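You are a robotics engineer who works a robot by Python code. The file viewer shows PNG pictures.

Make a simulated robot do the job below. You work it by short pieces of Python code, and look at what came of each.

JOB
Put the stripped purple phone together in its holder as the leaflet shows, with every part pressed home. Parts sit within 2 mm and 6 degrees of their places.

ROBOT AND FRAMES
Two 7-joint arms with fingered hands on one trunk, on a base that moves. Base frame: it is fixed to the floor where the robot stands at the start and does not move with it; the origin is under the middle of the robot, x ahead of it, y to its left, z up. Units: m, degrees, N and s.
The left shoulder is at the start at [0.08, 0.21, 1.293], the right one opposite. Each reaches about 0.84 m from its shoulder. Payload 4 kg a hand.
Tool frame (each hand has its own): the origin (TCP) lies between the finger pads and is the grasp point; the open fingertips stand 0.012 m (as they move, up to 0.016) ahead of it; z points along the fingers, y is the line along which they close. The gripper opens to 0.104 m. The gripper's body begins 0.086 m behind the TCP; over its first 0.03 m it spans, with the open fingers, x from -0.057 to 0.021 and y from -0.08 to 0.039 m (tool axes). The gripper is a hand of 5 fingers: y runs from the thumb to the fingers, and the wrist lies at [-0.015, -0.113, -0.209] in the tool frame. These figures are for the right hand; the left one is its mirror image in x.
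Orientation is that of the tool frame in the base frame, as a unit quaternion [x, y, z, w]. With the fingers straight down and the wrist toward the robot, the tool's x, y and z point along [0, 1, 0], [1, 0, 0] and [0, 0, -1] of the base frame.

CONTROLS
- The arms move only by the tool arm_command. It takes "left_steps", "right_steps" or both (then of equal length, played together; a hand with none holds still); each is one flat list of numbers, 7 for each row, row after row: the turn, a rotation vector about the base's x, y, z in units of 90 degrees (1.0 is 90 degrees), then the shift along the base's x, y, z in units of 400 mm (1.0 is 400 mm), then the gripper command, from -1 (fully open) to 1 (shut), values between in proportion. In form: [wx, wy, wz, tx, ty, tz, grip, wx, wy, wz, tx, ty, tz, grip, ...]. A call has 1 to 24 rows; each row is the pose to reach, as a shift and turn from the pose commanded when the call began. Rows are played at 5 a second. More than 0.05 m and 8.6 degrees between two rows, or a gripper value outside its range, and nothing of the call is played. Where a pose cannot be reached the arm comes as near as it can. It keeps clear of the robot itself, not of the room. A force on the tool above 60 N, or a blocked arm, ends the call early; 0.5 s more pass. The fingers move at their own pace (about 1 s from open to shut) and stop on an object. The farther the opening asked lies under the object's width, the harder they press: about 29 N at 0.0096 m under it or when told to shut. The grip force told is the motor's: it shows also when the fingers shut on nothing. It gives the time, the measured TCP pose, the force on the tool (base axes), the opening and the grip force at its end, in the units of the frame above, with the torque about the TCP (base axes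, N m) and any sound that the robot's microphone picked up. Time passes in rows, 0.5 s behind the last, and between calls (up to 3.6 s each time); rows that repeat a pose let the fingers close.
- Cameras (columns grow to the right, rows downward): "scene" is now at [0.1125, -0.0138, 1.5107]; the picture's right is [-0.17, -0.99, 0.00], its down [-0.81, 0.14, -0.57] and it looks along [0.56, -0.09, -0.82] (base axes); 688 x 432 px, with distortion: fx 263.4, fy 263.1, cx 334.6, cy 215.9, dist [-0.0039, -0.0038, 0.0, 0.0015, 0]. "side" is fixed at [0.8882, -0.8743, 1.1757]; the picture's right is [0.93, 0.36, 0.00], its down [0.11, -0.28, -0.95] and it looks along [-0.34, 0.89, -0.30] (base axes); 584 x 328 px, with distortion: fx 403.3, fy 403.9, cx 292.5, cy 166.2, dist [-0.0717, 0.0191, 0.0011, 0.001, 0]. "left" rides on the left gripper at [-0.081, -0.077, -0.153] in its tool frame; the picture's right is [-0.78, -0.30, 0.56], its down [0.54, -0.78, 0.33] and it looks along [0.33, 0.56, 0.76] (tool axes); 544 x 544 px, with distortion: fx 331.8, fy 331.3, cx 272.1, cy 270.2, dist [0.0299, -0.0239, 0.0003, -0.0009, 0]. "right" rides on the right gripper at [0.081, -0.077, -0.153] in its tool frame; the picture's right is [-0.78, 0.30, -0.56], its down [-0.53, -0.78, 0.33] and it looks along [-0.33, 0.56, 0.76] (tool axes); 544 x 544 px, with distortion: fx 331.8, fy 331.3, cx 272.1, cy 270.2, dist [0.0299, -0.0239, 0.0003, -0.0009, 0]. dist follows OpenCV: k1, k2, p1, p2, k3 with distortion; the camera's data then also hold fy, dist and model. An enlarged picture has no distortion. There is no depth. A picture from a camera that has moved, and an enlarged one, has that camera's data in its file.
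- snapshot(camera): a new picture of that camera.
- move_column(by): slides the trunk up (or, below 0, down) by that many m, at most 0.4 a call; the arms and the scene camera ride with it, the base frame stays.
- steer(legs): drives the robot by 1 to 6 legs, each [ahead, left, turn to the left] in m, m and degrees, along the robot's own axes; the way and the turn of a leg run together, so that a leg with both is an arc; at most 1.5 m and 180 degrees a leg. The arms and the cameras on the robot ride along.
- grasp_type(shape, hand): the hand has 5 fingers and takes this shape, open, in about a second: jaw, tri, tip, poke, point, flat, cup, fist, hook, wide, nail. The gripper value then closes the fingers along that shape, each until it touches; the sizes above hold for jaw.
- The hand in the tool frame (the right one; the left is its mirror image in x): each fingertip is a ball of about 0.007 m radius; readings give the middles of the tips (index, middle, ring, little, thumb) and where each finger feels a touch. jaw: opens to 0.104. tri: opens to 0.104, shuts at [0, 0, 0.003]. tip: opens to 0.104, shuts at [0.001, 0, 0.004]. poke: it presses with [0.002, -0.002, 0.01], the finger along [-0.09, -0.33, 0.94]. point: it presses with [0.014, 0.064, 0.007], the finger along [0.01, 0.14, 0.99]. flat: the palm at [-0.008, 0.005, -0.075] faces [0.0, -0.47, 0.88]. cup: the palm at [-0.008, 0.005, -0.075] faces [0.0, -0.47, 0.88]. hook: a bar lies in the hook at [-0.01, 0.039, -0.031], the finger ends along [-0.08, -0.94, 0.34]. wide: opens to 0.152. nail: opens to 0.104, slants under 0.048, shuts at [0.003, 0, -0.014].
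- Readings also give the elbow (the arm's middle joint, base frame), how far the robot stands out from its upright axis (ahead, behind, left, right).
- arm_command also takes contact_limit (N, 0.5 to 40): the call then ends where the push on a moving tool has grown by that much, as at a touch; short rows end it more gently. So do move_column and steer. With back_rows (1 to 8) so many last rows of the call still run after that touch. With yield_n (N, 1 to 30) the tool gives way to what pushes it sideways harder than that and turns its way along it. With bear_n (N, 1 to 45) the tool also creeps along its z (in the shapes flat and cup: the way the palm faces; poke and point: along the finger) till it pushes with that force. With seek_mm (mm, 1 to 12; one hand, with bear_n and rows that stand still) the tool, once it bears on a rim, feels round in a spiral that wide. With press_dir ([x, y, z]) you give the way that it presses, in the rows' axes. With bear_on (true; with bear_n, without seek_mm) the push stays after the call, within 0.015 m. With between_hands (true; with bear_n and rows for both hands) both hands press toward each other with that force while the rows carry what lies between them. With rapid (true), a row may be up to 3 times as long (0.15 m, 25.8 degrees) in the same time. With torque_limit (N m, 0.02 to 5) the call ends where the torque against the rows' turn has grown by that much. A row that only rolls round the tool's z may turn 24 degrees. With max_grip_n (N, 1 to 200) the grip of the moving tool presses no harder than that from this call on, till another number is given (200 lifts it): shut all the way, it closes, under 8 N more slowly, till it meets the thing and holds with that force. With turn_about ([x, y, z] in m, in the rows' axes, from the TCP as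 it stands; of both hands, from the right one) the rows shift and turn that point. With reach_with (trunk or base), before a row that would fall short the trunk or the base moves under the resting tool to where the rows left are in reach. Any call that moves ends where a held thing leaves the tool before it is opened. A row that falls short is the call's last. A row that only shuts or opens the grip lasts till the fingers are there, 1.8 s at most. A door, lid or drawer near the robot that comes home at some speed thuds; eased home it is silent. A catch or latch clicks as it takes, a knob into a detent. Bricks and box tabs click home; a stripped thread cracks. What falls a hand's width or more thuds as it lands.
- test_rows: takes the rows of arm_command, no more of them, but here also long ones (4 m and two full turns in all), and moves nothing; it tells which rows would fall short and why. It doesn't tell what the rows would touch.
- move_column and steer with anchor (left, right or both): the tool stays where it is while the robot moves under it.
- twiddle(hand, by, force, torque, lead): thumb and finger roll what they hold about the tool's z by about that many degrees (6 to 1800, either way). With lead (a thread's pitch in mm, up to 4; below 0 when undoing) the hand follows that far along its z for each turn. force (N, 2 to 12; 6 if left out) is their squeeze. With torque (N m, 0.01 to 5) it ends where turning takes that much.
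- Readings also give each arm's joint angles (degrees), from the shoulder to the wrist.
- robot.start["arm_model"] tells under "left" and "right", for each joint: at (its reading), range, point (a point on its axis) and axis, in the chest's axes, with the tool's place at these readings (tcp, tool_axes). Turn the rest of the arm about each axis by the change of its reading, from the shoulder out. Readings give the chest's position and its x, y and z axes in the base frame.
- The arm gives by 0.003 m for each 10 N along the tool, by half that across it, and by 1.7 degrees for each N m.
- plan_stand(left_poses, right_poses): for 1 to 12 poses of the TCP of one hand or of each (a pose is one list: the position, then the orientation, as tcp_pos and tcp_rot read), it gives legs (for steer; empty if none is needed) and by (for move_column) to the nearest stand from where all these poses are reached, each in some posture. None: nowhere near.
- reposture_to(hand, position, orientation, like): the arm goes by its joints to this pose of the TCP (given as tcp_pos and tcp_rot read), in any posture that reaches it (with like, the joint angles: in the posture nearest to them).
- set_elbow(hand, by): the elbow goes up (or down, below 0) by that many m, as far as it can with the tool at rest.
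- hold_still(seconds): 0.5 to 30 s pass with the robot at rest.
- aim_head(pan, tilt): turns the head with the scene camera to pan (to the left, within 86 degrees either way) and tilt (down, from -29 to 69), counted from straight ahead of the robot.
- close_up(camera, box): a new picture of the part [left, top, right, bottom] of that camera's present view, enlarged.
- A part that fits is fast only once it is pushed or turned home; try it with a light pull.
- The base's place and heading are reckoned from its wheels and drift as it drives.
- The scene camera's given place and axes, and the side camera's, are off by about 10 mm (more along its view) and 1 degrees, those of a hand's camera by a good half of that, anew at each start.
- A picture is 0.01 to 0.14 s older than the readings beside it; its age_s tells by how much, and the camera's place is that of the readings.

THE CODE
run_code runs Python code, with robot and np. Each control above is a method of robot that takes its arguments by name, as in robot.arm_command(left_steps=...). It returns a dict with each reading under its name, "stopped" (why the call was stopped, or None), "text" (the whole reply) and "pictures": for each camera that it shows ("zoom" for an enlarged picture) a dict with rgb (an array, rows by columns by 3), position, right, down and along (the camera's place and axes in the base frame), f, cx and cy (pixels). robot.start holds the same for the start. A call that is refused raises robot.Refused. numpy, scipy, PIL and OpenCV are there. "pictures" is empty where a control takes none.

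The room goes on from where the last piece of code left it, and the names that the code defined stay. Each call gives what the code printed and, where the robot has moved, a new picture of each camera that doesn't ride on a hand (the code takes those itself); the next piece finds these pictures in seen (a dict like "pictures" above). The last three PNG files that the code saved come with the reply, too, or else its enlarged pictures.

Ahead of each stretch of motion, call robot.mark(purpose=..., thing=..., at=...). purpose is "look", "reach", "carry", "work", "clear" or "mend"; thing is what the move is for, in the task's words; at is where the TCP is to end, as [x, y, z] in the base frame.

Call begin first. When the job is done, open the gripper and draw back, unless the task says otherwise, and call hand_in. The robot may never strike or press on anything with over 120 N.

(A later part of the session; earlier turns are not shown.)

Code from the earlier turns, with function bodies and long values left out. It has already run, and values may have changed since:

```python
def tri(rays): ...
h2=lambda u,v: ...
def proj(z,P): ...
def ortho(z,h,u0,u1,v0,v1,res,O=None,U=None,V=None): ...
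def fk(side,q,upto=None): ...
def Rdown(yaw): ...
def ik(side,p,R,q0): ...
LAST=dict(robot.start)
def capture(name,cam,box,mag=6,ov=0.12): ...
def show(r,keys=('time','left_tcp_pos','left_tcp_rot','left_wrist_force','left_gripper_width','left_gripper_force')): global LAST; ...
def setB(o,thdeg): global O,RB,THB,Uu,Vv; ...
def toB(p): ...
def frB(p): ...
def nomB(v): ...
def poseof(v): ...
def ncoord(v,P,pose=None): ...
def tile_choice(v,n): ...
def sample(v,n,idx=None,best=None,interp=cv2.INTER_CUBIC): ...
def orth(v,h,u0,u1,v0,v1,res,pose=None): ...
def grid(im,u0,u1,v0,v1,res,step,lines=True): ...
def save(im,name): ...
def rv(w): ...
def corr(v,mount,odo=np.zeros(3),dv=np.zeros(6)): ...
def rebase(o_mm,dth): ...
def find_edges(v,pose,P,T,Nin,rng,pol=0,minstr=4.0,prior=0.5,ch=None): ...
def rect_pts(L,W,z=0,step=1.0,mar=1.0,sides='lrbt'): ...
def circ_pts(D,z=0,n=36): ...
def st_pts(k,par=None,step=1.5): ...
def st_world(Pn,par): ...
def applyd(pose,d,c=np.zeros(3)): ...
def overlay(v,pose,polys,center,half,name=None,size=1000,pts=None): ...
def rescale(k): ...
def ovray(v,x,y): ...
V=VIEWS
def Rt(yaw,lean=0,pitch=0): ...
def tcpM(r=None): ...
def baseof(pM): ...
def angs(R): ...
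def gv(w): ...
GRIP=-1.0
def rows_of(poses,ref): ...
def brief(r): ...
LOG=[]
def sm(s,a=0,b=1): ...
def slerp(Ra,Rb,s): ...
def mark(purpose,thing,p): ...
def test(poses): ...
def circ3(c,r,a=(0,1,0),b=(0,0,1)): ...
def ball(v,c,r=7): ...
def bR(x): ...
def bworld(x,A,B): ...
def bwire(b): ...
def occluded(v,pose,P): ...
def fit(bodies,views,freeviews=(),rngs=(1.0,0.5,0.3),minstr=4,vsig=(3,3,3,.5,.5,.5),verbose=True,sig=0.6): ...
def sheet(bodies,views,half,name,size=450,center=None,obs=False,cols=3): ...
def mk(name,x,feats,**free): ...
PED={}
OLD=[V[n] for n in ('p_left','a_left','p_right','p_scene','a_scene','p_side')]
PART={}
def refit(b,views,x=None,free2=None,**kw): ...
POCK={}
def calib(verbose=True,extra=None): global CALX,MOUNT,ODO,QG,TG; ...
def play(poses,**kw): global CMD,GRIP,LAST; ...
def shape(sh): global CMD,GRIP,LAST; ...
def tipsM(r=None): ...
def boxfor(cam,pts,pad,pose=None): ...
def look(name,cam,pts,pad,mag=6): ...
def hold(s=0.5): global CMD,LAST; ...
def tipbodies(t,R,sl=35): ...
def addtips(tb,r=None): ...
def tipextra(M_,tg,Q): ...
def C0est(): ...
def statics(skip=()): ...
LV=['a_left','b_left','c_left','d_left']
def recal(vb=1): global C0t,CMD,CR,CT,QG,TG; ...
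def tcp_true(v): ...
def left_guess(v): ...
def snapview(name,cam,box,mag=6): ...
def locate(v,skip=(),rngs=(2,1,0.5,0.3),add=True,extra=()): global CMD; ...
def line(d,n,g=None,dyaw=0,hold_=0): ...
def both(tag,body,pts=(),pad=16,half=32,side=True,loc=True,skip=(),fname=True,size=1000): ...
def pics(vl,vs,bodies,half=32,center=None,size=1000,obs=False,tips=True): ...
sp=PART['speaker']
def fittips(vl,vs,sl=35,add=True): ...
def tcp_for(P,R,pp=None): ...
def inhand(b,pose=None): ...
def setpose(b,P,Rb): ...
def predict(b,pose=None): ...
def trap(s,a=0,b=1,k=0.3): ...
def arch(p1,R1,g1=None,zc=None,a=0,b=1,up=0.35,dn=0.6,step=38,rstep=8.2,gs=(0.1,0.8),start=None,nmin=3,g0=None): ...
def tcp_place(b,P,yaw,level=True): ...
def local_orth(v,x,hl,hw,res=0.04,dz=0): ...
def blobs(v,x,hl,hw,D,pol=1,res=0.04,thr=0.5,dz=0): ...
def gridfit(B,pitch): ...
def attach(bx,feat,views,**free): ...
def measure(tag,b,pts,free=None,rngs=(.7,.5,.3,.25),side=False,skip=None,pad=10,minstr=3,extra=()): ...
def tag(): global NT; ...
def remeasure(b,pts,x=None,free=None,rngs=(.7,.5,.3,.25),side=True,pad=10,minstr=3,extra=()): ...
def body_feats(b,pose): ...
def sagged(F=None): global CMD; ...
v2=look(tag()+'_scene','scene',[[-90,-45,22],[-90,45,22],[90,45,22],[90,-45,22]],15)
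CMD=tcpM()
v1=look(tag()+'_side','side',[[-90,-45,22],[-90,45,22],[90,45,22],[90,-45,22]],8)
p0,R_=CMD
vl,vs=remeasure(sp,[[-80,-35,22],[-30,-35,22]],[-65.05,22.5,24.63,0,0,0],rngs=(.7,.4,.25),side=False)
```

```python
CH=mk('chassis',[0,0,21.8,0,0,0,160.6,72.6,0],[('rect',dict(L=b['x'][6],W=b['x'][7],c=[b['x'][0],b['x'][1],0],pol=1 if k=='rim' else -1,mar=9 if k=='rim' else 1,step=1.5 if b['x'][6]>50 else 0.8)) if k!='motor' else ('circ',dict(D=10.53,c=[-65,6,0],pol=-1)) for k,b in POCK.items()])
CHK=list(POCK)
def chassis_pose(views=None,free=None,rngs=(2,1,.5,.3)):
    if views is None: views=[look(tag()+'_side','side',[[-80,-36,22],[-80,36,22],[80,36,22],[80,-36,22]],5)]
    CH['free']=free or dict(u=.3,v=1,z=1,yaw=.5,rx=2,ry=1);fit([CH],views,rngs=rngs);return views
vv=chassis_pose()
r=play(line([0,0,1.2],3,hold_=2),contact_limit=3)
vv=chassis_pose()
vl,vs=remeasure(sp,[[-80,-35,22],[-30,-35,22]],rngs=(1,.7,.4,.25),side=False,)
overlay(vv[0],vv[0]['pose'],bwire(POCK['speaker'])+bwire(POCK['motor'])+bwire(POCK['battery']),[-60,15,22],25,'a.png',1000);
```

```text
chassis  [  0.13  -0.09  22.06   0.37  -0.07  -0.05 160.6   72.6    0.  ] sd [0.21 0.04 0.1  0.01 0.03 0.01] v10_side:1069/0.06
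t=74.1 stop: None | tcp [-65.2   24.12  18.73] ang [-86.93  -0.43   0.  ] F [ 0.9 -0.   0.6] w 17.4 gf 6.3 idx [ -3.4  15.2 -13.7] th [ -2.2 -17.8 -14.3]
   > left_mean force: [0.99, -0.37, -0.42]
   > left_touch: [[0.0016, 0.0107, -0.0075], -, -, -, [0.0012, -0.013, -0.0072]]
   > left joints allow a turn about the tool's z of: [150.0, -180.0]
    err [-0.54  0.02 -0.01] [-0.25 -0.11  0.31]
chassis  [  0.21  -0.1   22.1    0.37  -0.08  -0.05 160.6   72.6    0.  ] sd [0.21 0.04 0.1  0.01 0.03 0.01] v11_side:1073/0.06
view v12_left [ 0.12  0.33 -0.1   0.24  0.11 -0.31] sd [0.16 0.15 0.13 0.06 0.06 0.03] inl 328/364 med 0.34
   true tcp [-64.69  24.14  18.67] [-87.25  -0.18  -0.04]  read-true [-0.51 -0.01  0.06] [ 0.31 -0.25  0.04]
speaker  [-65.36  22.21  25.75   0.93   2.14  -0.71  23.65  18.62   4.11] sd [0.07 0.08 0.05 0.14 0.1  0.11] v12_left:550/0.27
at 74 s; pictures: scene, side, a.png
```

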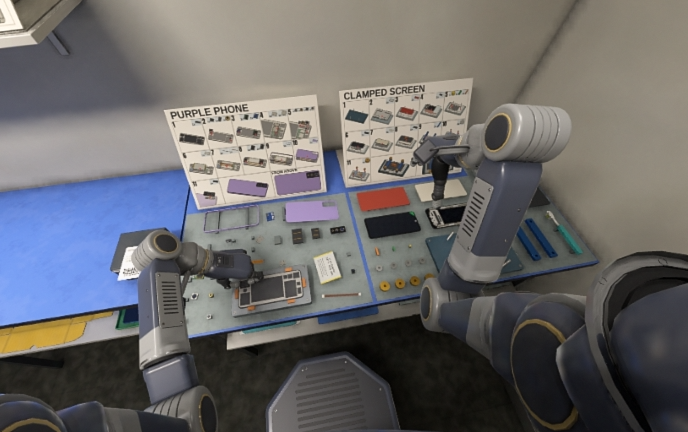

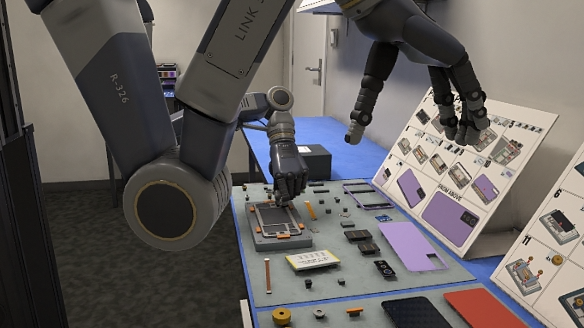

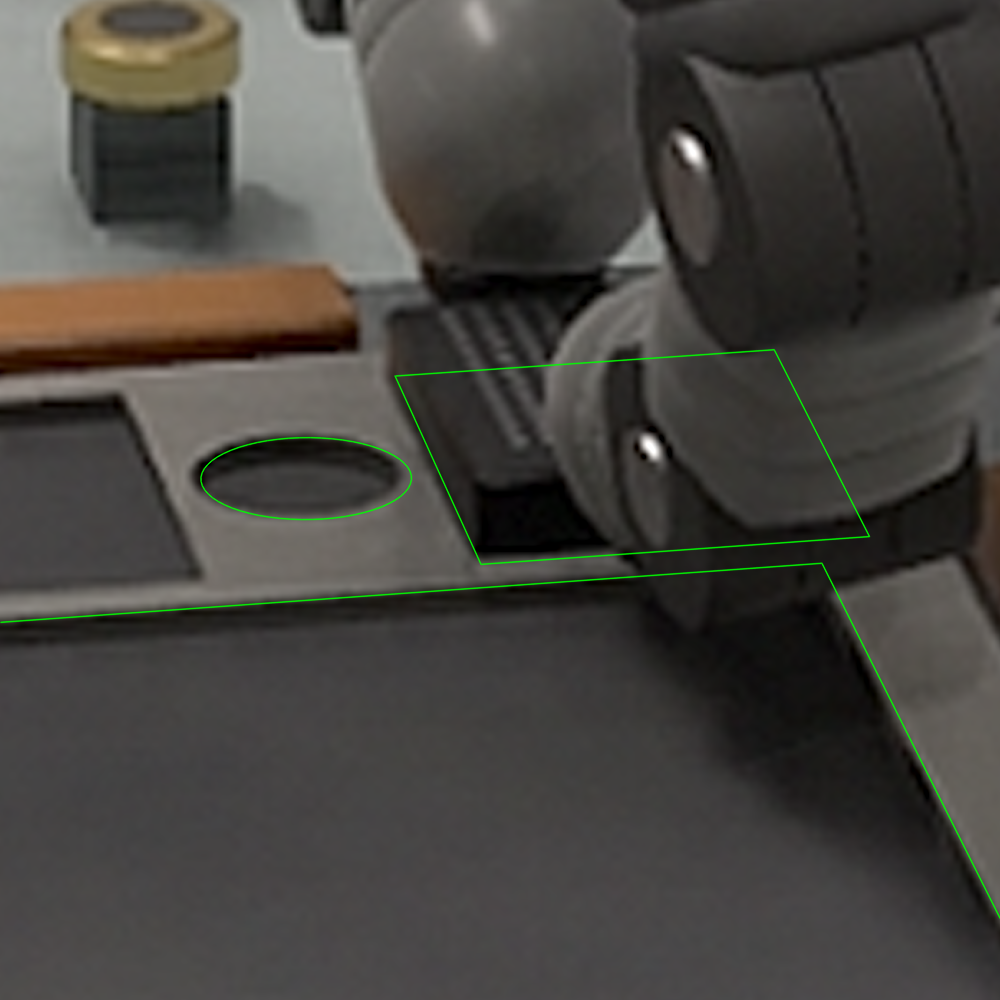

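```python
ks=set()
for a,b,c_ in LOG: ks|=set(b)
print(ks)
mark('mend','loudspeaker',CMD[0]-[0,0,1.5])
r=play(line([0,0,-4],5),contact_limit=3)
vl,vs=remeasure(sp,[[-80,-35,22],[-30,-35,22]],[-65.2,22.3,24.7,0.5,0,0],rngs=(.7,.4,.25),side=False)
print(LAST['text'])
```

```text
{'stopped', 'robot x, y, heading', 'left_touch', 'left_tcp_pos', 'left_shape', 'right_tcp_rot', 'left_wrist_force', "left joints allow a turn about the tool's z of", 'left_gripper_force', 'right_moment', 'right_gripper_width', 'stopped in row 7 (left hand)', 'left_tcp_rot', 'trunk travel left (down, up)', 'left_elbow', 'right_gripper_force', 'right_mean force', 'head pan, tilt', 'stopped in row 9 (left hand)', 'right_tcp_pos', 'left_moment', 'text', 'right_elbow', 'chest position', 'left_fingertips', 'left_gripper_width', 'chest axes', 'stopped in row 5 (left hand)', 'right_fingertips', 'time', 'stopped in row 3 (left hand)', 'right_wrist_force', 'left_mean force', 'left_joint angles', 'right_shape', 'right_joint angles', 'stands out', 'stopped in row 8 (left hand)'}
t=75.6 stop: stopped in row 5 (left hand): the force on the tool changed by as much as was asked; the commanded pose now lies on the row's line, as far along as the tool got | tcp [-66.12  24.02  17.03] ang [-86.93  -0.43   0.  ] F [-0.   0.1  1.8] w 17.8 gf 6.3 idx [ -3.4  15.2 -13.7] th [ -2.6 -18.2 -14.9]
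   > left_touch: [[0.0019, 0.0107, -0.006], -, -, -, [0.001, -0.0122, -0.0069]]
   > left joints allow a turn about the tool's z of: [140.0, -180.0]
   > stopped in row 5 (left hand): the force on the tool changed by as much as was asked; the commanded pose now lies on the row's line, as far along as the tool got
    err [-1.43 -0.12  2.36] [-0.25 -0.05  0.31]
view v13_left [ 1.04 -0.06 -0.03  0.26  0.1  -0.31] sd [0.17 0.15 0.14 0.06 0.06 0.03] inl 323/371 med 0.35
   true tcp [-64.71  24.23  17.31] [-87.24  -0.16  -0.13]  read-true [-1.41 -0.22 -0.29] [ 0.31 -0.27  0.13]
speaker  [-65.25  22.3   24.76   0.99   0.23   0.11  23.65  18.62   4.11] sd [0.07 0.08 0.04 0.14 0.1  0.1 ] v13_left:556/0.26
time: 75.6
left_tcp_pos: [0.5684, -0.0967, 0.8186]
left_tcp_rot: [0.949, 0.316, -0.004, 0.001]
left_wrist_force: [0.1, 0.1, 1.8]
left_moment: [0.04, 0.01, -0.02]
left_gripper_width: 0.0178
left_gripper_force: 6.3
left_shape: nail
left_fingertips: [[-0.0034, 0.0152, -0.0137], [0.0087, -0.0024, -0.059], [0.0246, -0.004, -0.0658], [0.0367, -0.0063, -0.0706], [-0.0026, -0.0182, -0.0149]]
left_touch: [[0.0019, 0.0107, -0.006], -, -, -, [0.001, -0.0122, -0.0069]]
left_joint angles: [13.2, 7.8, -0.4, 85.1, 36.9, -98.1, -95.4]
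left_elbow: [0.3035, -0.2139, 0.9921]
right_tcp_pos: [0.8524, -0.4353, 1.0811]
right_tcp_rot: [0.475, 0.88, -0.001, 0.0]
right_wrist_force: [0.2, -0.6, -0.5]
right_moment: [-0.02, -0.02, 0.01]
right_gripper_width: 0.1036
right_gripper_force: 0.1
right_shape: jaw
right_fingertips: [[0.0052, 0.0576, 0.0032], [-0.0111, 0.0588, 0.0039], [-0.0283, 0.0582, 0.0004], [-0.043, 0.0565, -0.0185], [0.0009, -0.059, 0.0016]]
right_joint angles: [17.6, 28.4, 0.0, 122.5, 11.6, -114.8, -9.3]
right_elbow: [0.6398, -0.545, 1.0211]
left joints allow a turn about the tool's z of: [140.0, -180.0]
trunk travel left (down, up): [-0.668, 0.172]
robot x, y, heading: [0.3407, -0.4477, 33.1]
stands out: [0.513, 0.27, 0.335, 0.334]
chest position: [0.3405, -0.447, 1.2932]
chest axes: [[0.8366, 0.5477, -0.0019], [-0.5477, 0.8367, 0.0002], [0.0017, 0.0009, 1.0]]
head pan, tilt: [-9.5, 55.4]
stopped in row 5 (left hand): the force on the tool changed by as much as was asked; the commanded pose now lies on the row's line, as far along as the tool got
at 76 s; pictures: scene, side, 451_zoom.png, 452_zoom.png, 453_zoom.png
```

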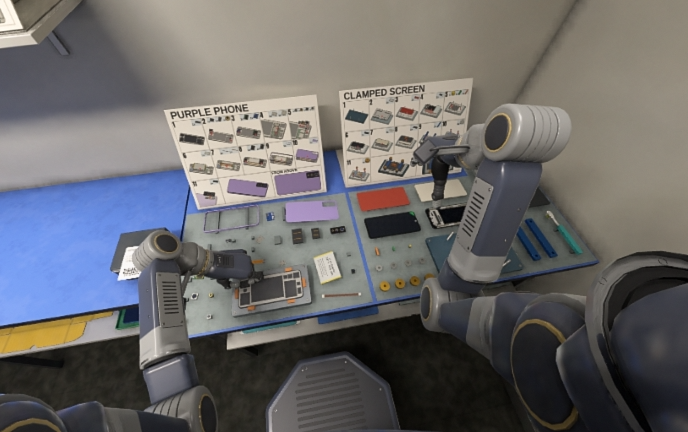

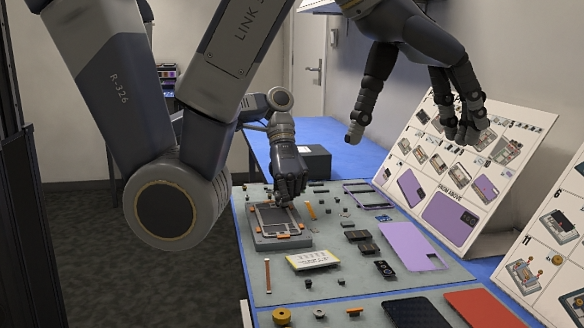

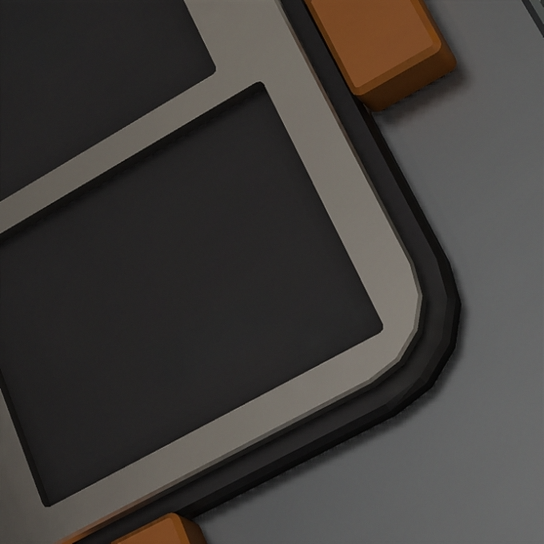

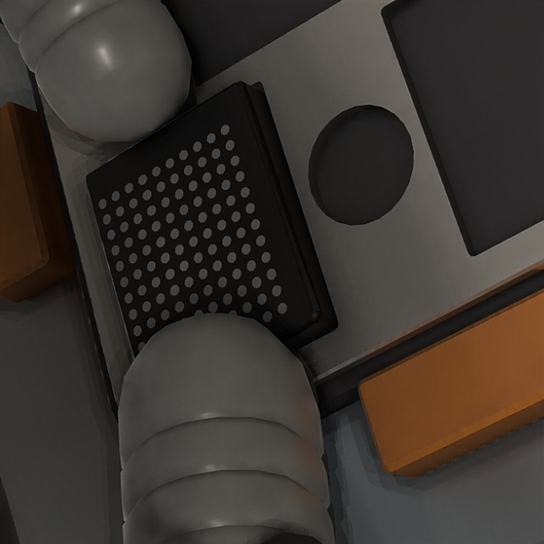

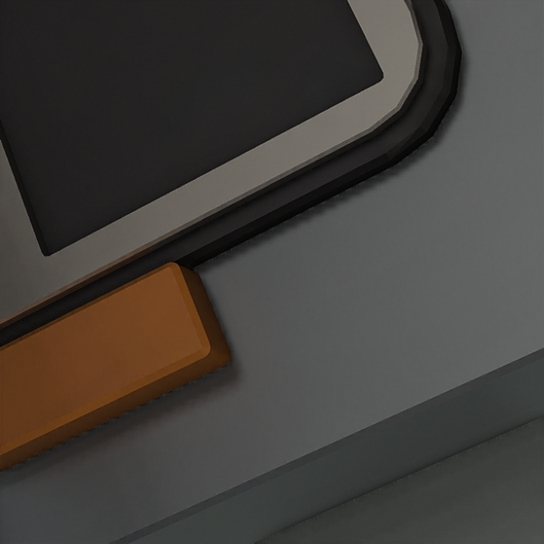

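```python
def press(thing,P,yaw,force,w=6,wopen=None,rows=9,lean=0,lift=2.5,pp=(-2.5,0,-6.3)):
    """from the hold: open, rise over the top P, narrow the nails, press"""
    global CMD
    p0,R_=CMD;R1=Rt(yaw,lean);pt=tcp_for(np.array(P,float)+[0,0,lift],R1,pp);g1=gv(wopen)
    mark('work',thing,pt-[0,0,lift])
    top=max(pt[2]+1.0,p0[2]+2)
    ps_=[(p0,R_,g1),(p0+[0,0,0.5],R_,g1),(np.r_[p0[:2],(p0[2]+top)/2],R_,g1),(np.r_[(p0[:2]+pt[:2])/2,top],slerp(R_,R1,.5),g1),(np.r_[pt[:2],top],R1,gv((wopen+w)/2)),(pt,R1,gv(w)),(pt,R1,gv(w))]
    play(ps_)
    r=play([(CMD[0],CMD[1],GRIP)]*rows,bear_n=force);sagged([0,0,force]);return r
r=press('loudspeaker',[-65.3,22.2,25.0],-87,28,wopen=31,rows=12)
keep=CMD
vl,vs=remeasure(sp,[[-80,-35,22],[-30,-35,22]],[-65.2,22.3,24.6,0.5,0,0],rngs=(.7,.4,.25),side=True);sagged([0,0,28])
pics(vl,vs,[sp,POCK['speaker']],half=25,tips=False)
```

```text
t=78.1 stop: None | tcp [-66.84  24.01  20.93] ang [-86.93  -0.14   0.22] F [-0.6 -0.1  0. ] w 11.5 gf 0.1 idx [ -2.7  10.6 -12.9] th [ -2.1 -14.6 -15.6]
   > left joints allow a turn about the tool's z of: [150.0, -180.0]
    err [-1.41 -0.68 -0.27] [-0.13 -0.23  0.07]
t=80.6 stop: None | tcp [-63.14  26.48  11.13] ang [-86.93   0.4    0.4 ] F [ 3.6 -1.1 27.4] w 8.1 gf 5.9 idx [ -5.    6.2 -18.8] th [ -2.7  -7.1 -19.4]
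   > left_mean force: [1.77, -3.07, 21.12]
   > left_touch: [[-0.0061, 0.0071, -0.0141], -, -, -, [-0.0026, -0.0067, -0.0144]]
   > left joints allow a turn about the tool's z of: [140.0, -190.0]
    err [ 3.7   2.47 -9.8 ] [ 0.55 -0.15  0.  ]
view v14_left [-0.14  0.02  0.56  0.27  0.05 -0.3 ] sd [0.16 0.15 0.13 0.06 0.06 0.03] inl 310/347 med 0.34
   true tcp [-62.61  26.46  12.14] [-87.26   0.72   0.31]  read-true [-0.53  0.02 -1.01] [ 0.32 -0.32  0.09]
speaker  [-64.65  22.99  23.3   -0.57  -0.56  -0.92  23.65  18.62   4.11] sd [0.08 0.08 0.16 0.1  0.71 0.24] v14_left:95/0.21 v14_side:8/0.80
at 81 s; pictures: scene, side, a.png, b.png
```

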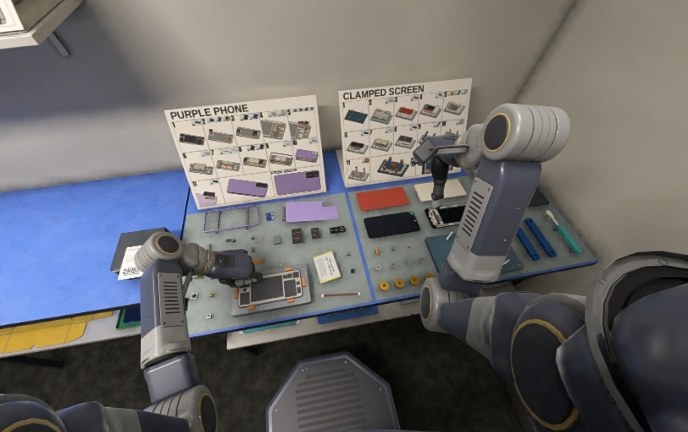

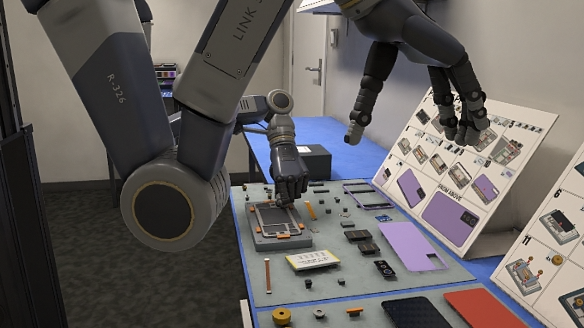

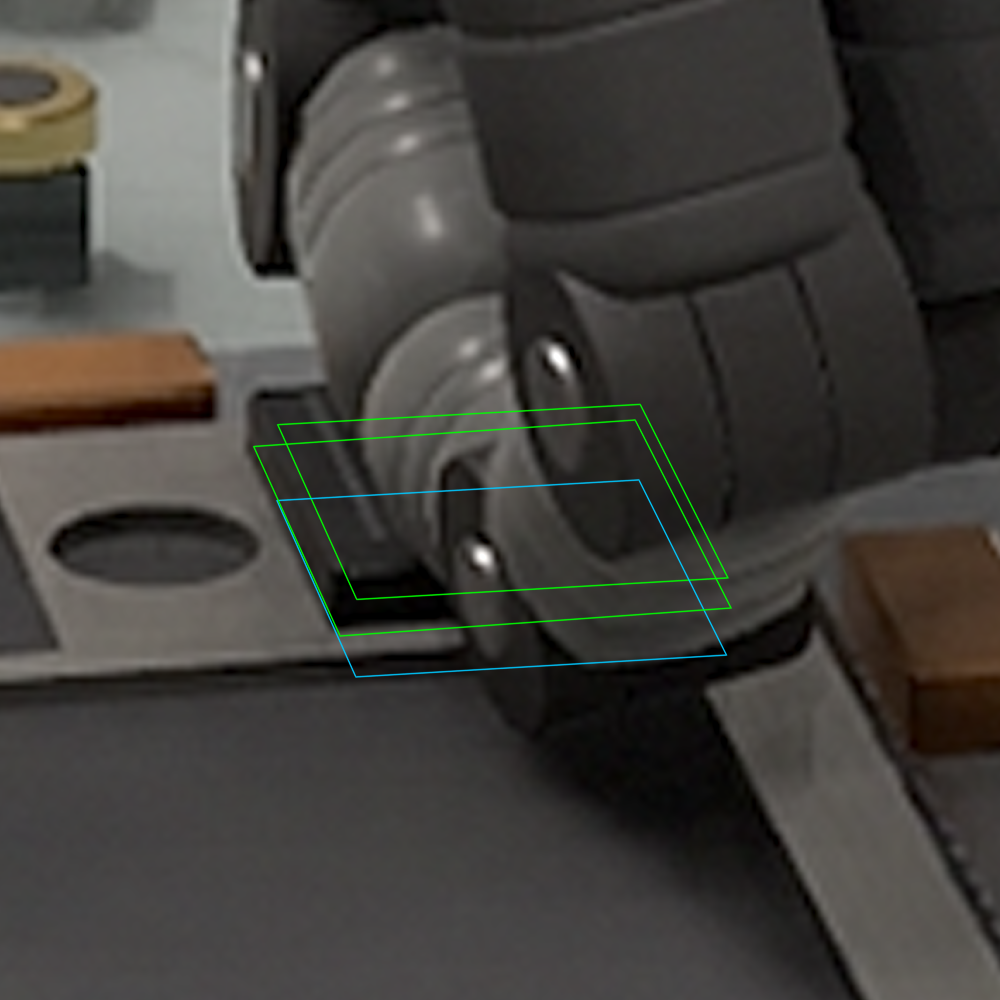

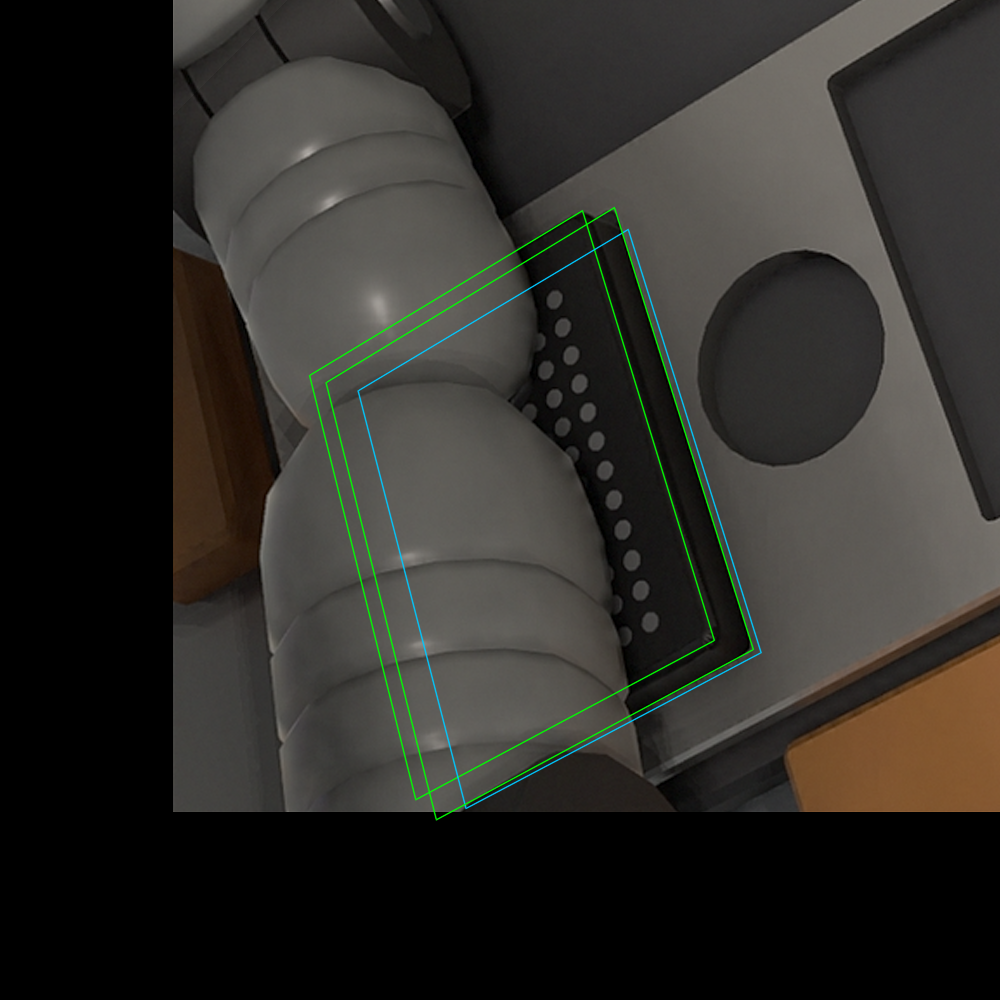

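```python
LV[:]=[n for n in LV if n not in ('v9_left','v12_left','v13_left','v14_left')]
R1=Rt(-87,0);CMD=(np.array([-65.6,24.6,3.9]),R1);p0=CMD[0]
r=play([(p0+[0,0,z],R1,GRIP) for z in (4,9,14,18)]+[(p0+[0,0,18.5],R1,gv(w)) for w in (18,31,31)])
vl,vs=remeasure(sp,[[-80,-35,22],[-30,-35,22]],[-65.2,22.3,24.6,0.5,0,0],rngs=(.7,.4,.25),side=False);LV.pop()
d=np.array([-64.9,24.3,17.0])-CMD[0]
r=play(line(d,3),contact_limit=2)
r=play([(CMD[0],CMD[1],1.0)],max_grip_n=5)
vl,vs=remeasure(sp,[[-80,-35,22],[-30,-35,22]],rngs=(.7,.4,.25),side=False);LV.pop()
save(np.zeros((8,8,3),np.uint8),'a.png')
```

```text
t=83.0 stop: None | tcp [-65.53  25.07  17.13] ang [-86.93   0.     0.15] F [-0.1 -1.   0.1] w 31.7 gf 0.1 idx [ -2.   22.2 -13.4] th [ -1.9 -24.2 -14.2]
   > left_mean force: [-0.05, -0.33, -0.36]
   > left joints allow a turn about the tool's z of: [140.0, -180.0]
    err [ 0.07  0.47 -5.27] [ 0.01 -0.15  0.07]
view v15_left [ 0.06  0.36  0.41  0.2   0.02 -0.31] sd [0.12 0.13 0.11 0.05 0.04 0.02] inl 365/403 med 0.27
   true tcp [-65.13  25.14  17.82] [-87.26   0.21   0.09]  read-true [-0.4  -0.07 -0.69] [ 0.32 -0.21  0.06]
speaker  [-65.2   22.28  24.72  -0.17   0.2    0.17  23.65  18.62   4.11] sd [0.05 0.06 0.04 0.1  0.08 0.08] v15_left:720/0.25
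t=83.8 stop: None | tcp [-65.62  23.68  17.63] ang [-86.93   0.     0.15] F [-0.4 -0.4 -0.7] w 31.2 gf 0.1 idx [ -2.   22.2 -13.4] th [ -1.9 -24.2 -14.2]
   > left joints allow a turn about the tool's z of: [150.0, -180.0]
    err [-0.72 -0.62  0.63] [-0.21 -0.07  0.32]
t=85.1 stop: None | tcp [-65.76  24.01  18.03] ang [-86.93   0.11   0.18] F [-0.7  1.8  1.4] w 18.4 gf 4.6 idx [ -3.6  16.  -13.6] th [ -2.9 -18.9 -14.8]
   > left_mean force: [0.04, 0.0, 0.23]
   > left_touch: [[0.0007, 0.0106, -0.0086], -, -, -, [0.0018, -0.0128, -0.0068]]
   > left joints allow a turn about the tool's z of: [150.0, -180.0]
    err [-0.14  0.33  0.4 ] [ 0.11 -0.03  0.  ]
view v16_left [ 0.65  0.84 -0.55  0.27  0.07 -0.31] sd [0.16 0.14 0.13 0.05 0.06 0.03] inl 327/365 med 0.35
   true tcp [-64.39  25.28  16.65] [-87.28   0.3    0.04]  read-true [-1.37 -1.26  1.37] [ 0.34 -0.19  0.15]
speaker  [-65.12  22.23  24.61   0.16   0.31   0.18  23.65  18.62   4.11] sd [0.07 0.08 0.04 0.13 0.09 0.09] v16_left:593/0.25
at 85 s; pictures: scene, side, a.png
```

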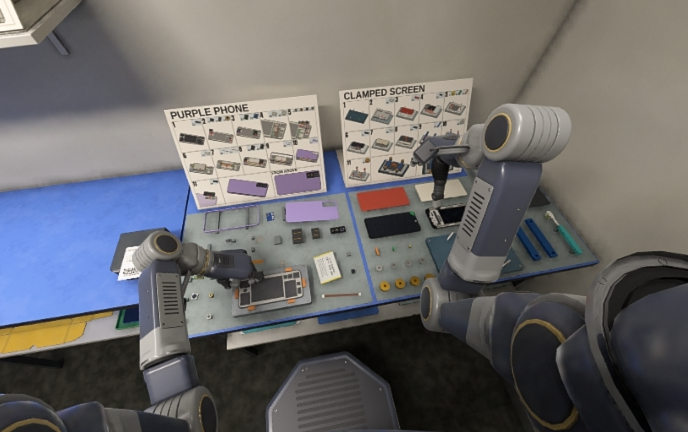

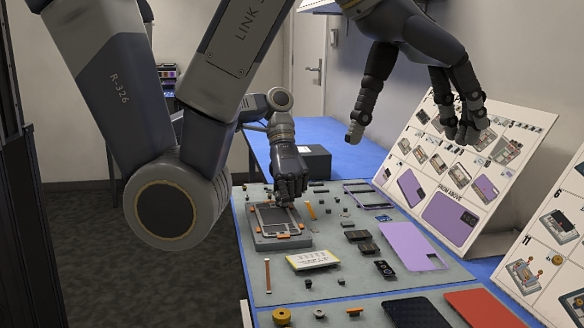

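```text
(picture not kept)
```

```python
r=play(line([0,0,2.0],3,hold_=2),contact_limit=3)
vv=chassis_pose()
vl,vs=remeasure(sp,[[-80,-35,22],[-30,-35,22]],rngs=(1,.7,.4,.25),side=False,);LV.pop()
overlay(vv[0],vv[0]['pose'],bwire(POCK['speaker'])+bwire(POCK['motor'])+bwire(POCK['battery']),[-60,15,22],25,'a.png',800);
```

```text
t=86.3 stop: None | tcp [-66.14  24.51  19.93] ang [-86.93   0.     0.15] F [ 1.6 -0.6 -1. ] w 17.9 gf 5.5 idx [ -3.6  16.  -13.6] th [ -3.3 -18.3 -15.4]
   > left_mean force: [1.2, -0.23, -0.23]
   > left_touch: [[0.0024, 0.0116, -0.0072], -, -, -, [0.0003, -0.0129, -0.0066]]
   > left joints allow a turn about the tool's z of: [150.0, -180.0]
    err [-1.76 -0.76  1.27] [-0.29 -0.12  0.34]
chassis  [  0.21  -0.11  22.11   0.37  -0.08  -0.05 160.6   72.6    0.  ] sd [0.21 0.04 0.1  0.01 0.03 0.01] v17_side:1079/0.07
view v18_left [-0.05  0.13 -0.36  0.24  0.1  -0.27] sd [0.16 0.15 0.13 0.06 0.06 0.03] inl 332/365 med 0.32
   true tcp [-65.06  24.92  19.36] [-87.25   0.22   0.05]  read-true [-1.09 -0.41  0.57] [ 0.32 -0.22  0.1 ]
speaker  [-65.62  22.01  26.49   2.14   7.42  -0.55  23.65  18.62   4.11] sd [0.07 0.08 0.04 0.14 0.11 0.12] v18_left:561/0.26
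at 86 s; pictures: scene, side, a.png
```

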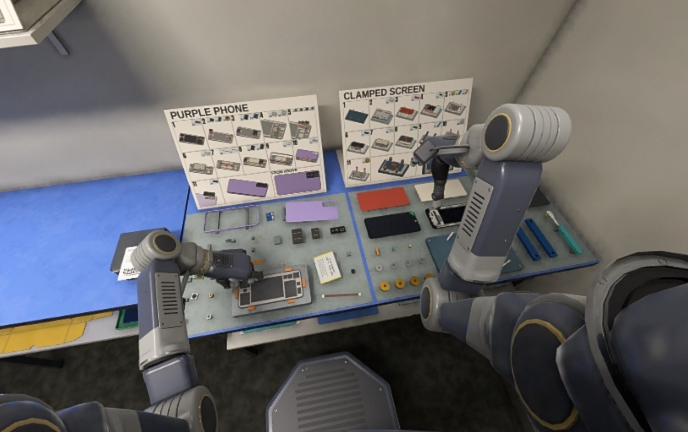

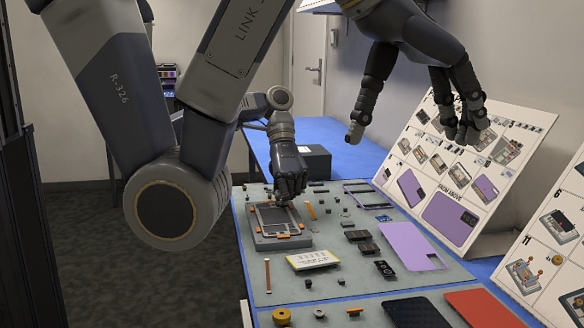

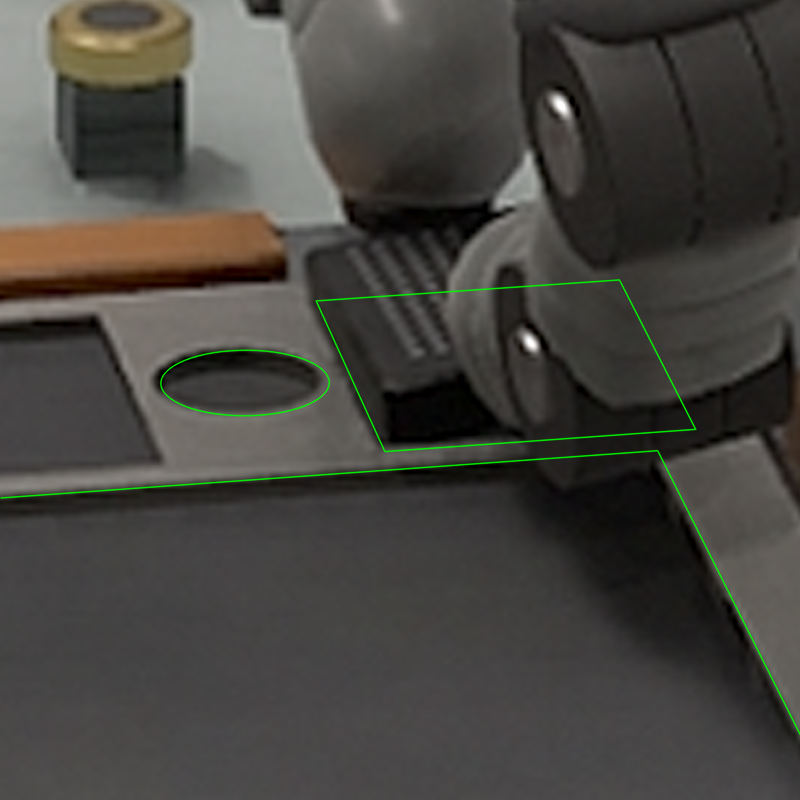

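```python
p0,R_=CMD
mark('mend','loudspeaker',p0-[0,0,2.5])
r=play([(p0+[0.7,0,0],R_,1.0)]+[(p0+[0.7,0,-0.8*i],R_,1.0) for i in range(1,7)],contact_limit=3)
vl,vs=remeasure(sp,[[-80,-35,22],[-30,-35,22]],[-65.2,22.3,24.8,0.8,0,0],rngs=(.7,.4,.25),side=False);LV.pop()
pics(vl,None,[sp,POCK['speaker']],half=20,tips=False,size=800)
```

```text
t=88.2 stop: stopped in row 7 (left hand): the force on the tool changed by as much as was asked; the commanded pose now lies on the row's line, as far along as the tool got | tcp [-64.56  23.46  16.93] ang [-86.93   0.     0.15] F [0.4 0.4 1.7] w 17.8 gf 4.9 idx [ -3.6  16.  -13.6] th [ -1.5 -17.9 -15.7]
   > left_touch: [[0.0009, 0.0109, -0.0076], -, -, -, [0.0011, -0.0125, -0.0071]]
   > left joints allow a turn about the tool's z of: [150.0, -180.0]
   > stopped in row 7 (left hand): the force on the tool changed by as much as was asked; the commanded pose now lies on the row's line, as far along as the tool got
    err [-0.21 -1.46  2.37] [-0.21 -0.11  0.32]
view v19_left [ 0.11  0.62  0.14  0.23  0.17 -0.31] sd [0.17 0.14 0.14 0.05 0.06 0.03] inl 325/366 med 0.34
   true tcp [-64.14  24.58  17.38] [-87.28   0.18  -0.01]  read-true [-0.42 -1.12 -0.45] [ 0.34 -0.18  0.16]
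speaker  [-64.69  22.19  24.88   0.52   1.46   0.05  23.65  18.62   4.11] sd [0.07 0.08 0.04 0.14 0.1  0.1 ] v19_left:568/0.26
at 88 s; pictures: scene, side, b.png
```

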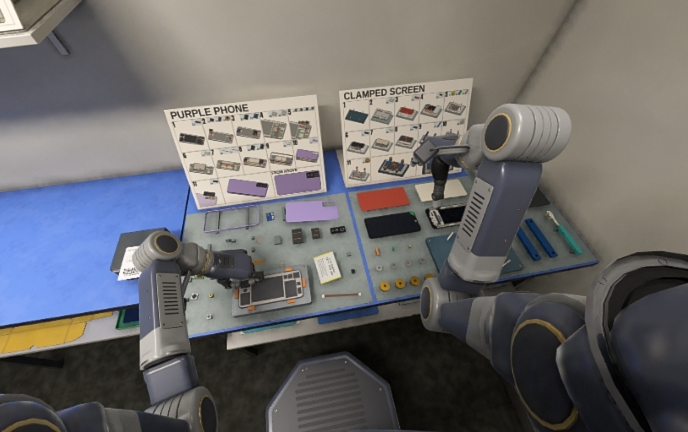

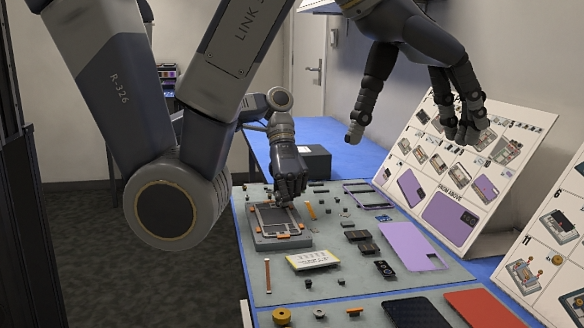

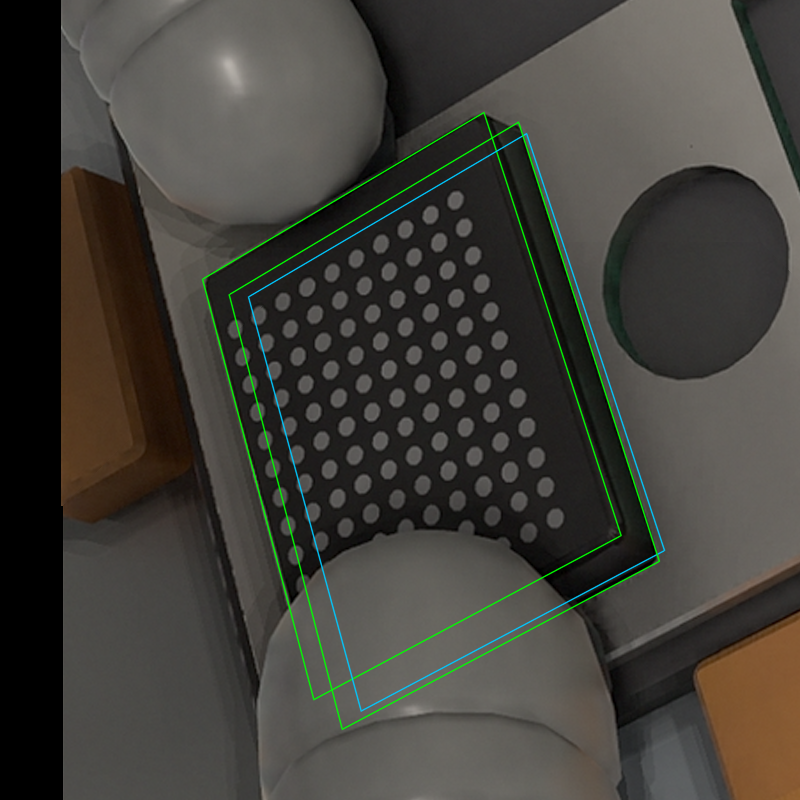

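```python
HOLD={}
for k,(u,v_,L,W) in dict(c1=(-49.9,42.9,17.6,7.6),c2=(49.9,42.9,17.6,7.6),c3=(-49.9,-42.9,17.6,7.6),c4=(49.9,-42.9,17.6,7.6),c5=(-86.9,0,7.6,23.6),c6=(86.9,0,7.6,23.6)).items():
    HOLD[k]=mk(k,[u,v_,22,0,0,0,L,W,4.2],[('sil',dict(pol=1,ch=[1,0,-1],mar=1.5))],u=.5,v=.5,z=.5,L=.3,W=.3,H=.5)
HOLD['plate']=mk('plate',[0,0,17.8,0,0,0,196,106,0],[('top',dict(mar=7,step=3))],u=.3,v=.3,z=.5,L=1,W=1)
for b in HOLD.values(): fit([b],OLD,rngs=(1.2,.6,.3),minstr=2.5)
PART['motor']=mk('motor',[-157,13,10.0,0,0,0,9.6,9.6,3.4],[('circ',dict(D=5.8,pol=-1))],u=1,v=1,z=1)
fit([PART['motor']],OLD,rngs=(1.2,.6,.3))
sheet([PART['motor']],OLD,9,'a.png',450)
sheet(list(HOLD.values()),[V['a_left'],V['p_right']],45,'b.png',700,center=[-65,15,22])
```

```text
c1       [-50.01  43.    22.34   0.     0.     0.    17.95   7.81   4.  ] sd [0.02 0.01 0.04 0.04 0.02 0.08] p_left:68/0.21 a_left:68/0.05 p_right:36/0.23 p_scene:43/0.06 a_scene:34/0.07 p_side:68/0.17
c2       [49.95 43.04 22.29  0.    0.    0.   17.98  7.8   3.74] sd [0.02 0.01 0.05 0.04 0.02 0.08] a_left:66/0.09 p_right:66/0.15 p_scene:42/0.08 a_scene:39/0.05 p_side:63/0.21
c3       [-49.93 -43.08  23.92   0.     0.     0.    17.33   7.11   5.72] sd [0.02 0.01 0.08 0.06 0.03 0.13] a_left:55/0.21 p_right:61/0.31 p_scene:40/0.13 a_scene:41/0.46 p_side:44/0.47
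c4       [ 49.9  -42.83  22.7    0.     0.     0.    17.69   7.69   4.49] sd [0.03 0.02 0.07 0.08 0.06 0.13] p_right:66/0.07 p_scene:45/0.10 a_scene:41/0.31 p_side:55/0.16
c5       [-86.84  -0.04  22.55   0.     0.     0.     7.99  23.91   3.68] sd [0.01 0.02 0.04 0.02 0.04 0.08] p_left:2/0.28 a_left:88/0.12 p_right:88/0.12 p_scene:80/0.17 a_scene:44/0.12 p_side:51/0.26
c6       [86.87 -0.01 22.72  0.    0.    0.    7.52 23.69  4.44] sd [0.02 0.03 0.04 0.05 0.07 0.06] p_right:86/0.07 p_scene:50/0.21 a_scene:78/0.20 p_side:86/0.09
plate    [ -0.02   0.03  17.89   0.     0.     0.   198.95 107.08   0.  ] sd [0.01 0.01 0.02 0.03 0.01] p_left:55/0.40 a_left:113/0.16 p_right:184/0.21 p_scene:181/0.34 a_scene:172/0.45 p_side:162/0.18
motor    [-157.03   12.99   10.34    0.      0.      0.      9.6     9.6     3.4 ] sd [0.02 0.02 0.04] p_left:32/0.47 a_left:32/0.35 p_scene:32/0.09 a_scene:32/0.06 p_side:32/0.21
at 88 s; pictures: a.png, b.png
```

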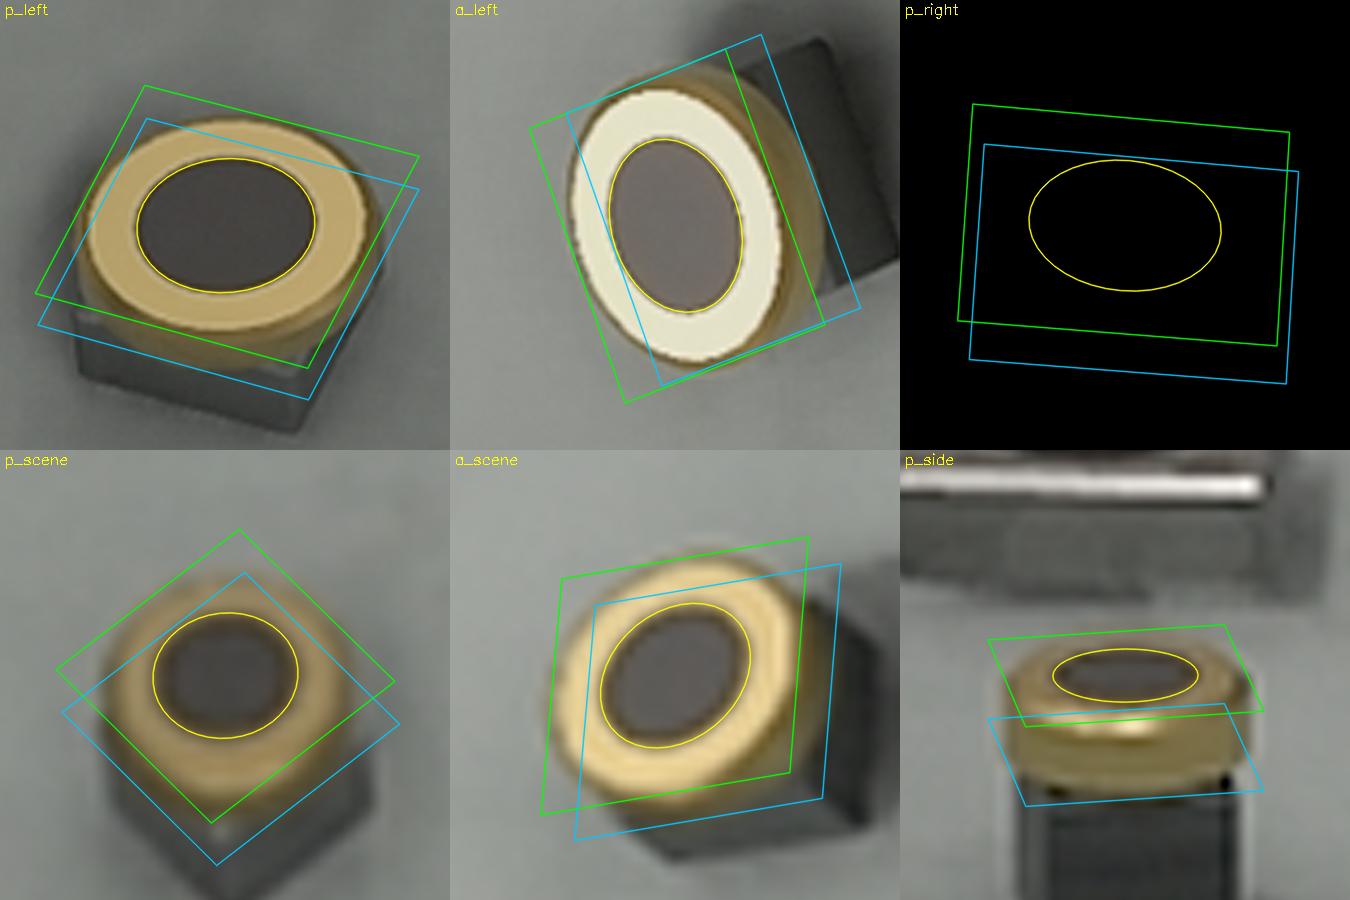

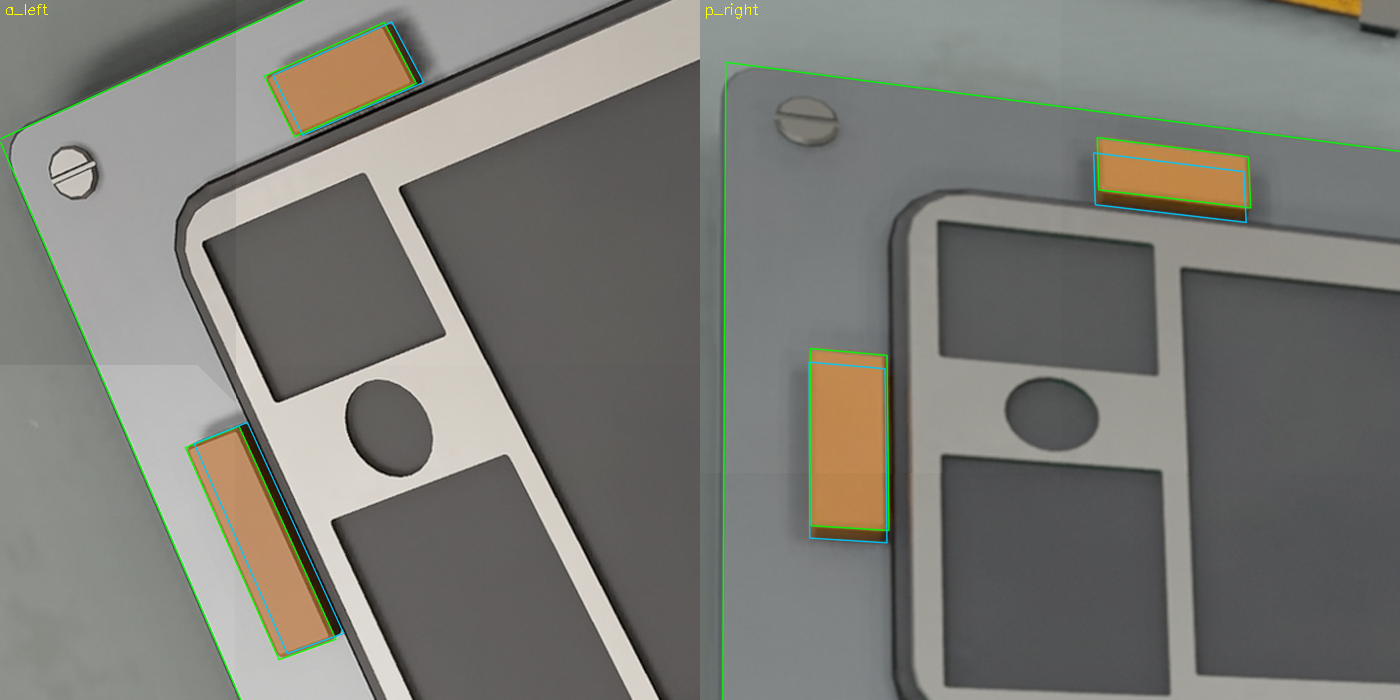

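```python
for k,(u,v_,L,W) in dict(c1=(-50,43,17.85,7.8),c2=(50,43,17.85,7.8),c3=(-50,-43,17.85,7.8),c4=(50,-43,17.85,7.8),c5=(-86.9,0,7.8,23.85),c6=(86.9,0,7.8,23.85)).items():
    HOLD[k]=mk(k,[u,v_,22.33,0,0,0,L,W,4.2],[('sil',dict(pol=1,ch=[1,0,-1],mar=1.5,nobot=True))])
CHALL=dict(zip(CHK,CH['feats']));CHGONE={'speaker'}
def chbody(**free):
    CH['feats']=[f for k,f in CHALL.items() if k not in CHGONE];CH['free']=free;return CH
def statics(skip=()):
    L=list(PED.values())+list(HOLD.values())+[b for k,b in PART.items() if k not in skip and not b.get('gone')]+[chbody()]
    return [dict(b,free={}) for b in L]
sp['gone']=True
def inch(u,v_,z=0):
    x=np.array(CH['x']);return rv([0,0,x[3]])@np.array([u,v_,0])+[x[0],x[1],z]
CH['x'][:6]=[-0.3,-0.1,21.8,0.37,0,0]
PPN=np.array([-2.6,-0.8,-6.3])
def seat(thing,P,force,wopen,w=6,yaw=None,back=9,lift=2.0):
    """let go, rise over the top P, narrow the nails, press, and ease off"""
    p0,R_=CMD;R1=Rt(angs(R_)[0] if yaw is None else yaw);pt=tcp_for(np.array(P,float)+[0,0,lift],R1,PPN);g1=gv(wopen);g2=gv(w)
    mark('work',thing,pt-[0,0,lift]);top=max(pt[2]+1.0,p0[2]+2)
    ps_=[(p0,R_,g1),(p0+[0,0,0.6],R_,g1),(np.r_[p0[:2],(p0[2]+top)/2],R_,g1),(np.r_[(p0[:2]+pt[:2])/2,top],slerp(R_,R1,.5),g1),(np.r_[pt[:2],top],R1,gv((wopen+w)/2)),(pt,R1,g2)]
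    ps_+=[(pt-[0,0,1.6*i],R1,g2) for i in range(1,int((lift+2+force*0.5)/1.6)+2)]
    return play(ps_,contact_limit=force)
r=seat('loudspeaker',inch(-65,22.5,25.0),10,31,w=8)
mo=PART['motor'];R1=Rt(-87);p1=tcp_for([-157,13,14.5],R1,PPN)
ps_=arch(p1,R1,gv(20),zc=CMD[0][2]+13,a=0.2,b=0.85,nmin=9);test(ps_)
```

```text
t=91.9 stop: stopped in row 12 (left hand): the force on the tool changed by as much as was asked; the commanded pose now lies on the row's line, as far along as the tool got | tcp [-65.01  23.15  17.13] ang [-86.93   0.08   0.29] F [1.4 0.6 4.2] w 6.0 gf 3.9 idx [ -4.5   7.8 -14.9] th [ -3.3 -10.3 -16.4]
   > left_touch: [[-0.0071, 0.009, -0.0075], -, -, -, -]
   > left joints allow a turn about the tool's z of: [140.0, -180.0]
   > stopped in row 12 (left hand): the force on the tool changed by as much as was asked; the commanded pose now lies on the row's line, as far along as the tool got
    err [-0.24 -1.46  6.03] [ 0.09 -0.29  0.34]
every row is in reach
left fingertips at the last pose, as now bent (base frame): [[0.513, -0.034, 0.823], [0.517, -0.018, 0.864], [0.528, -0.006, 0.871], [0.537, 0.001, 0.876], [0.503, -0.019, 0.824]]
at 92 s; pictures: scene, side
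```

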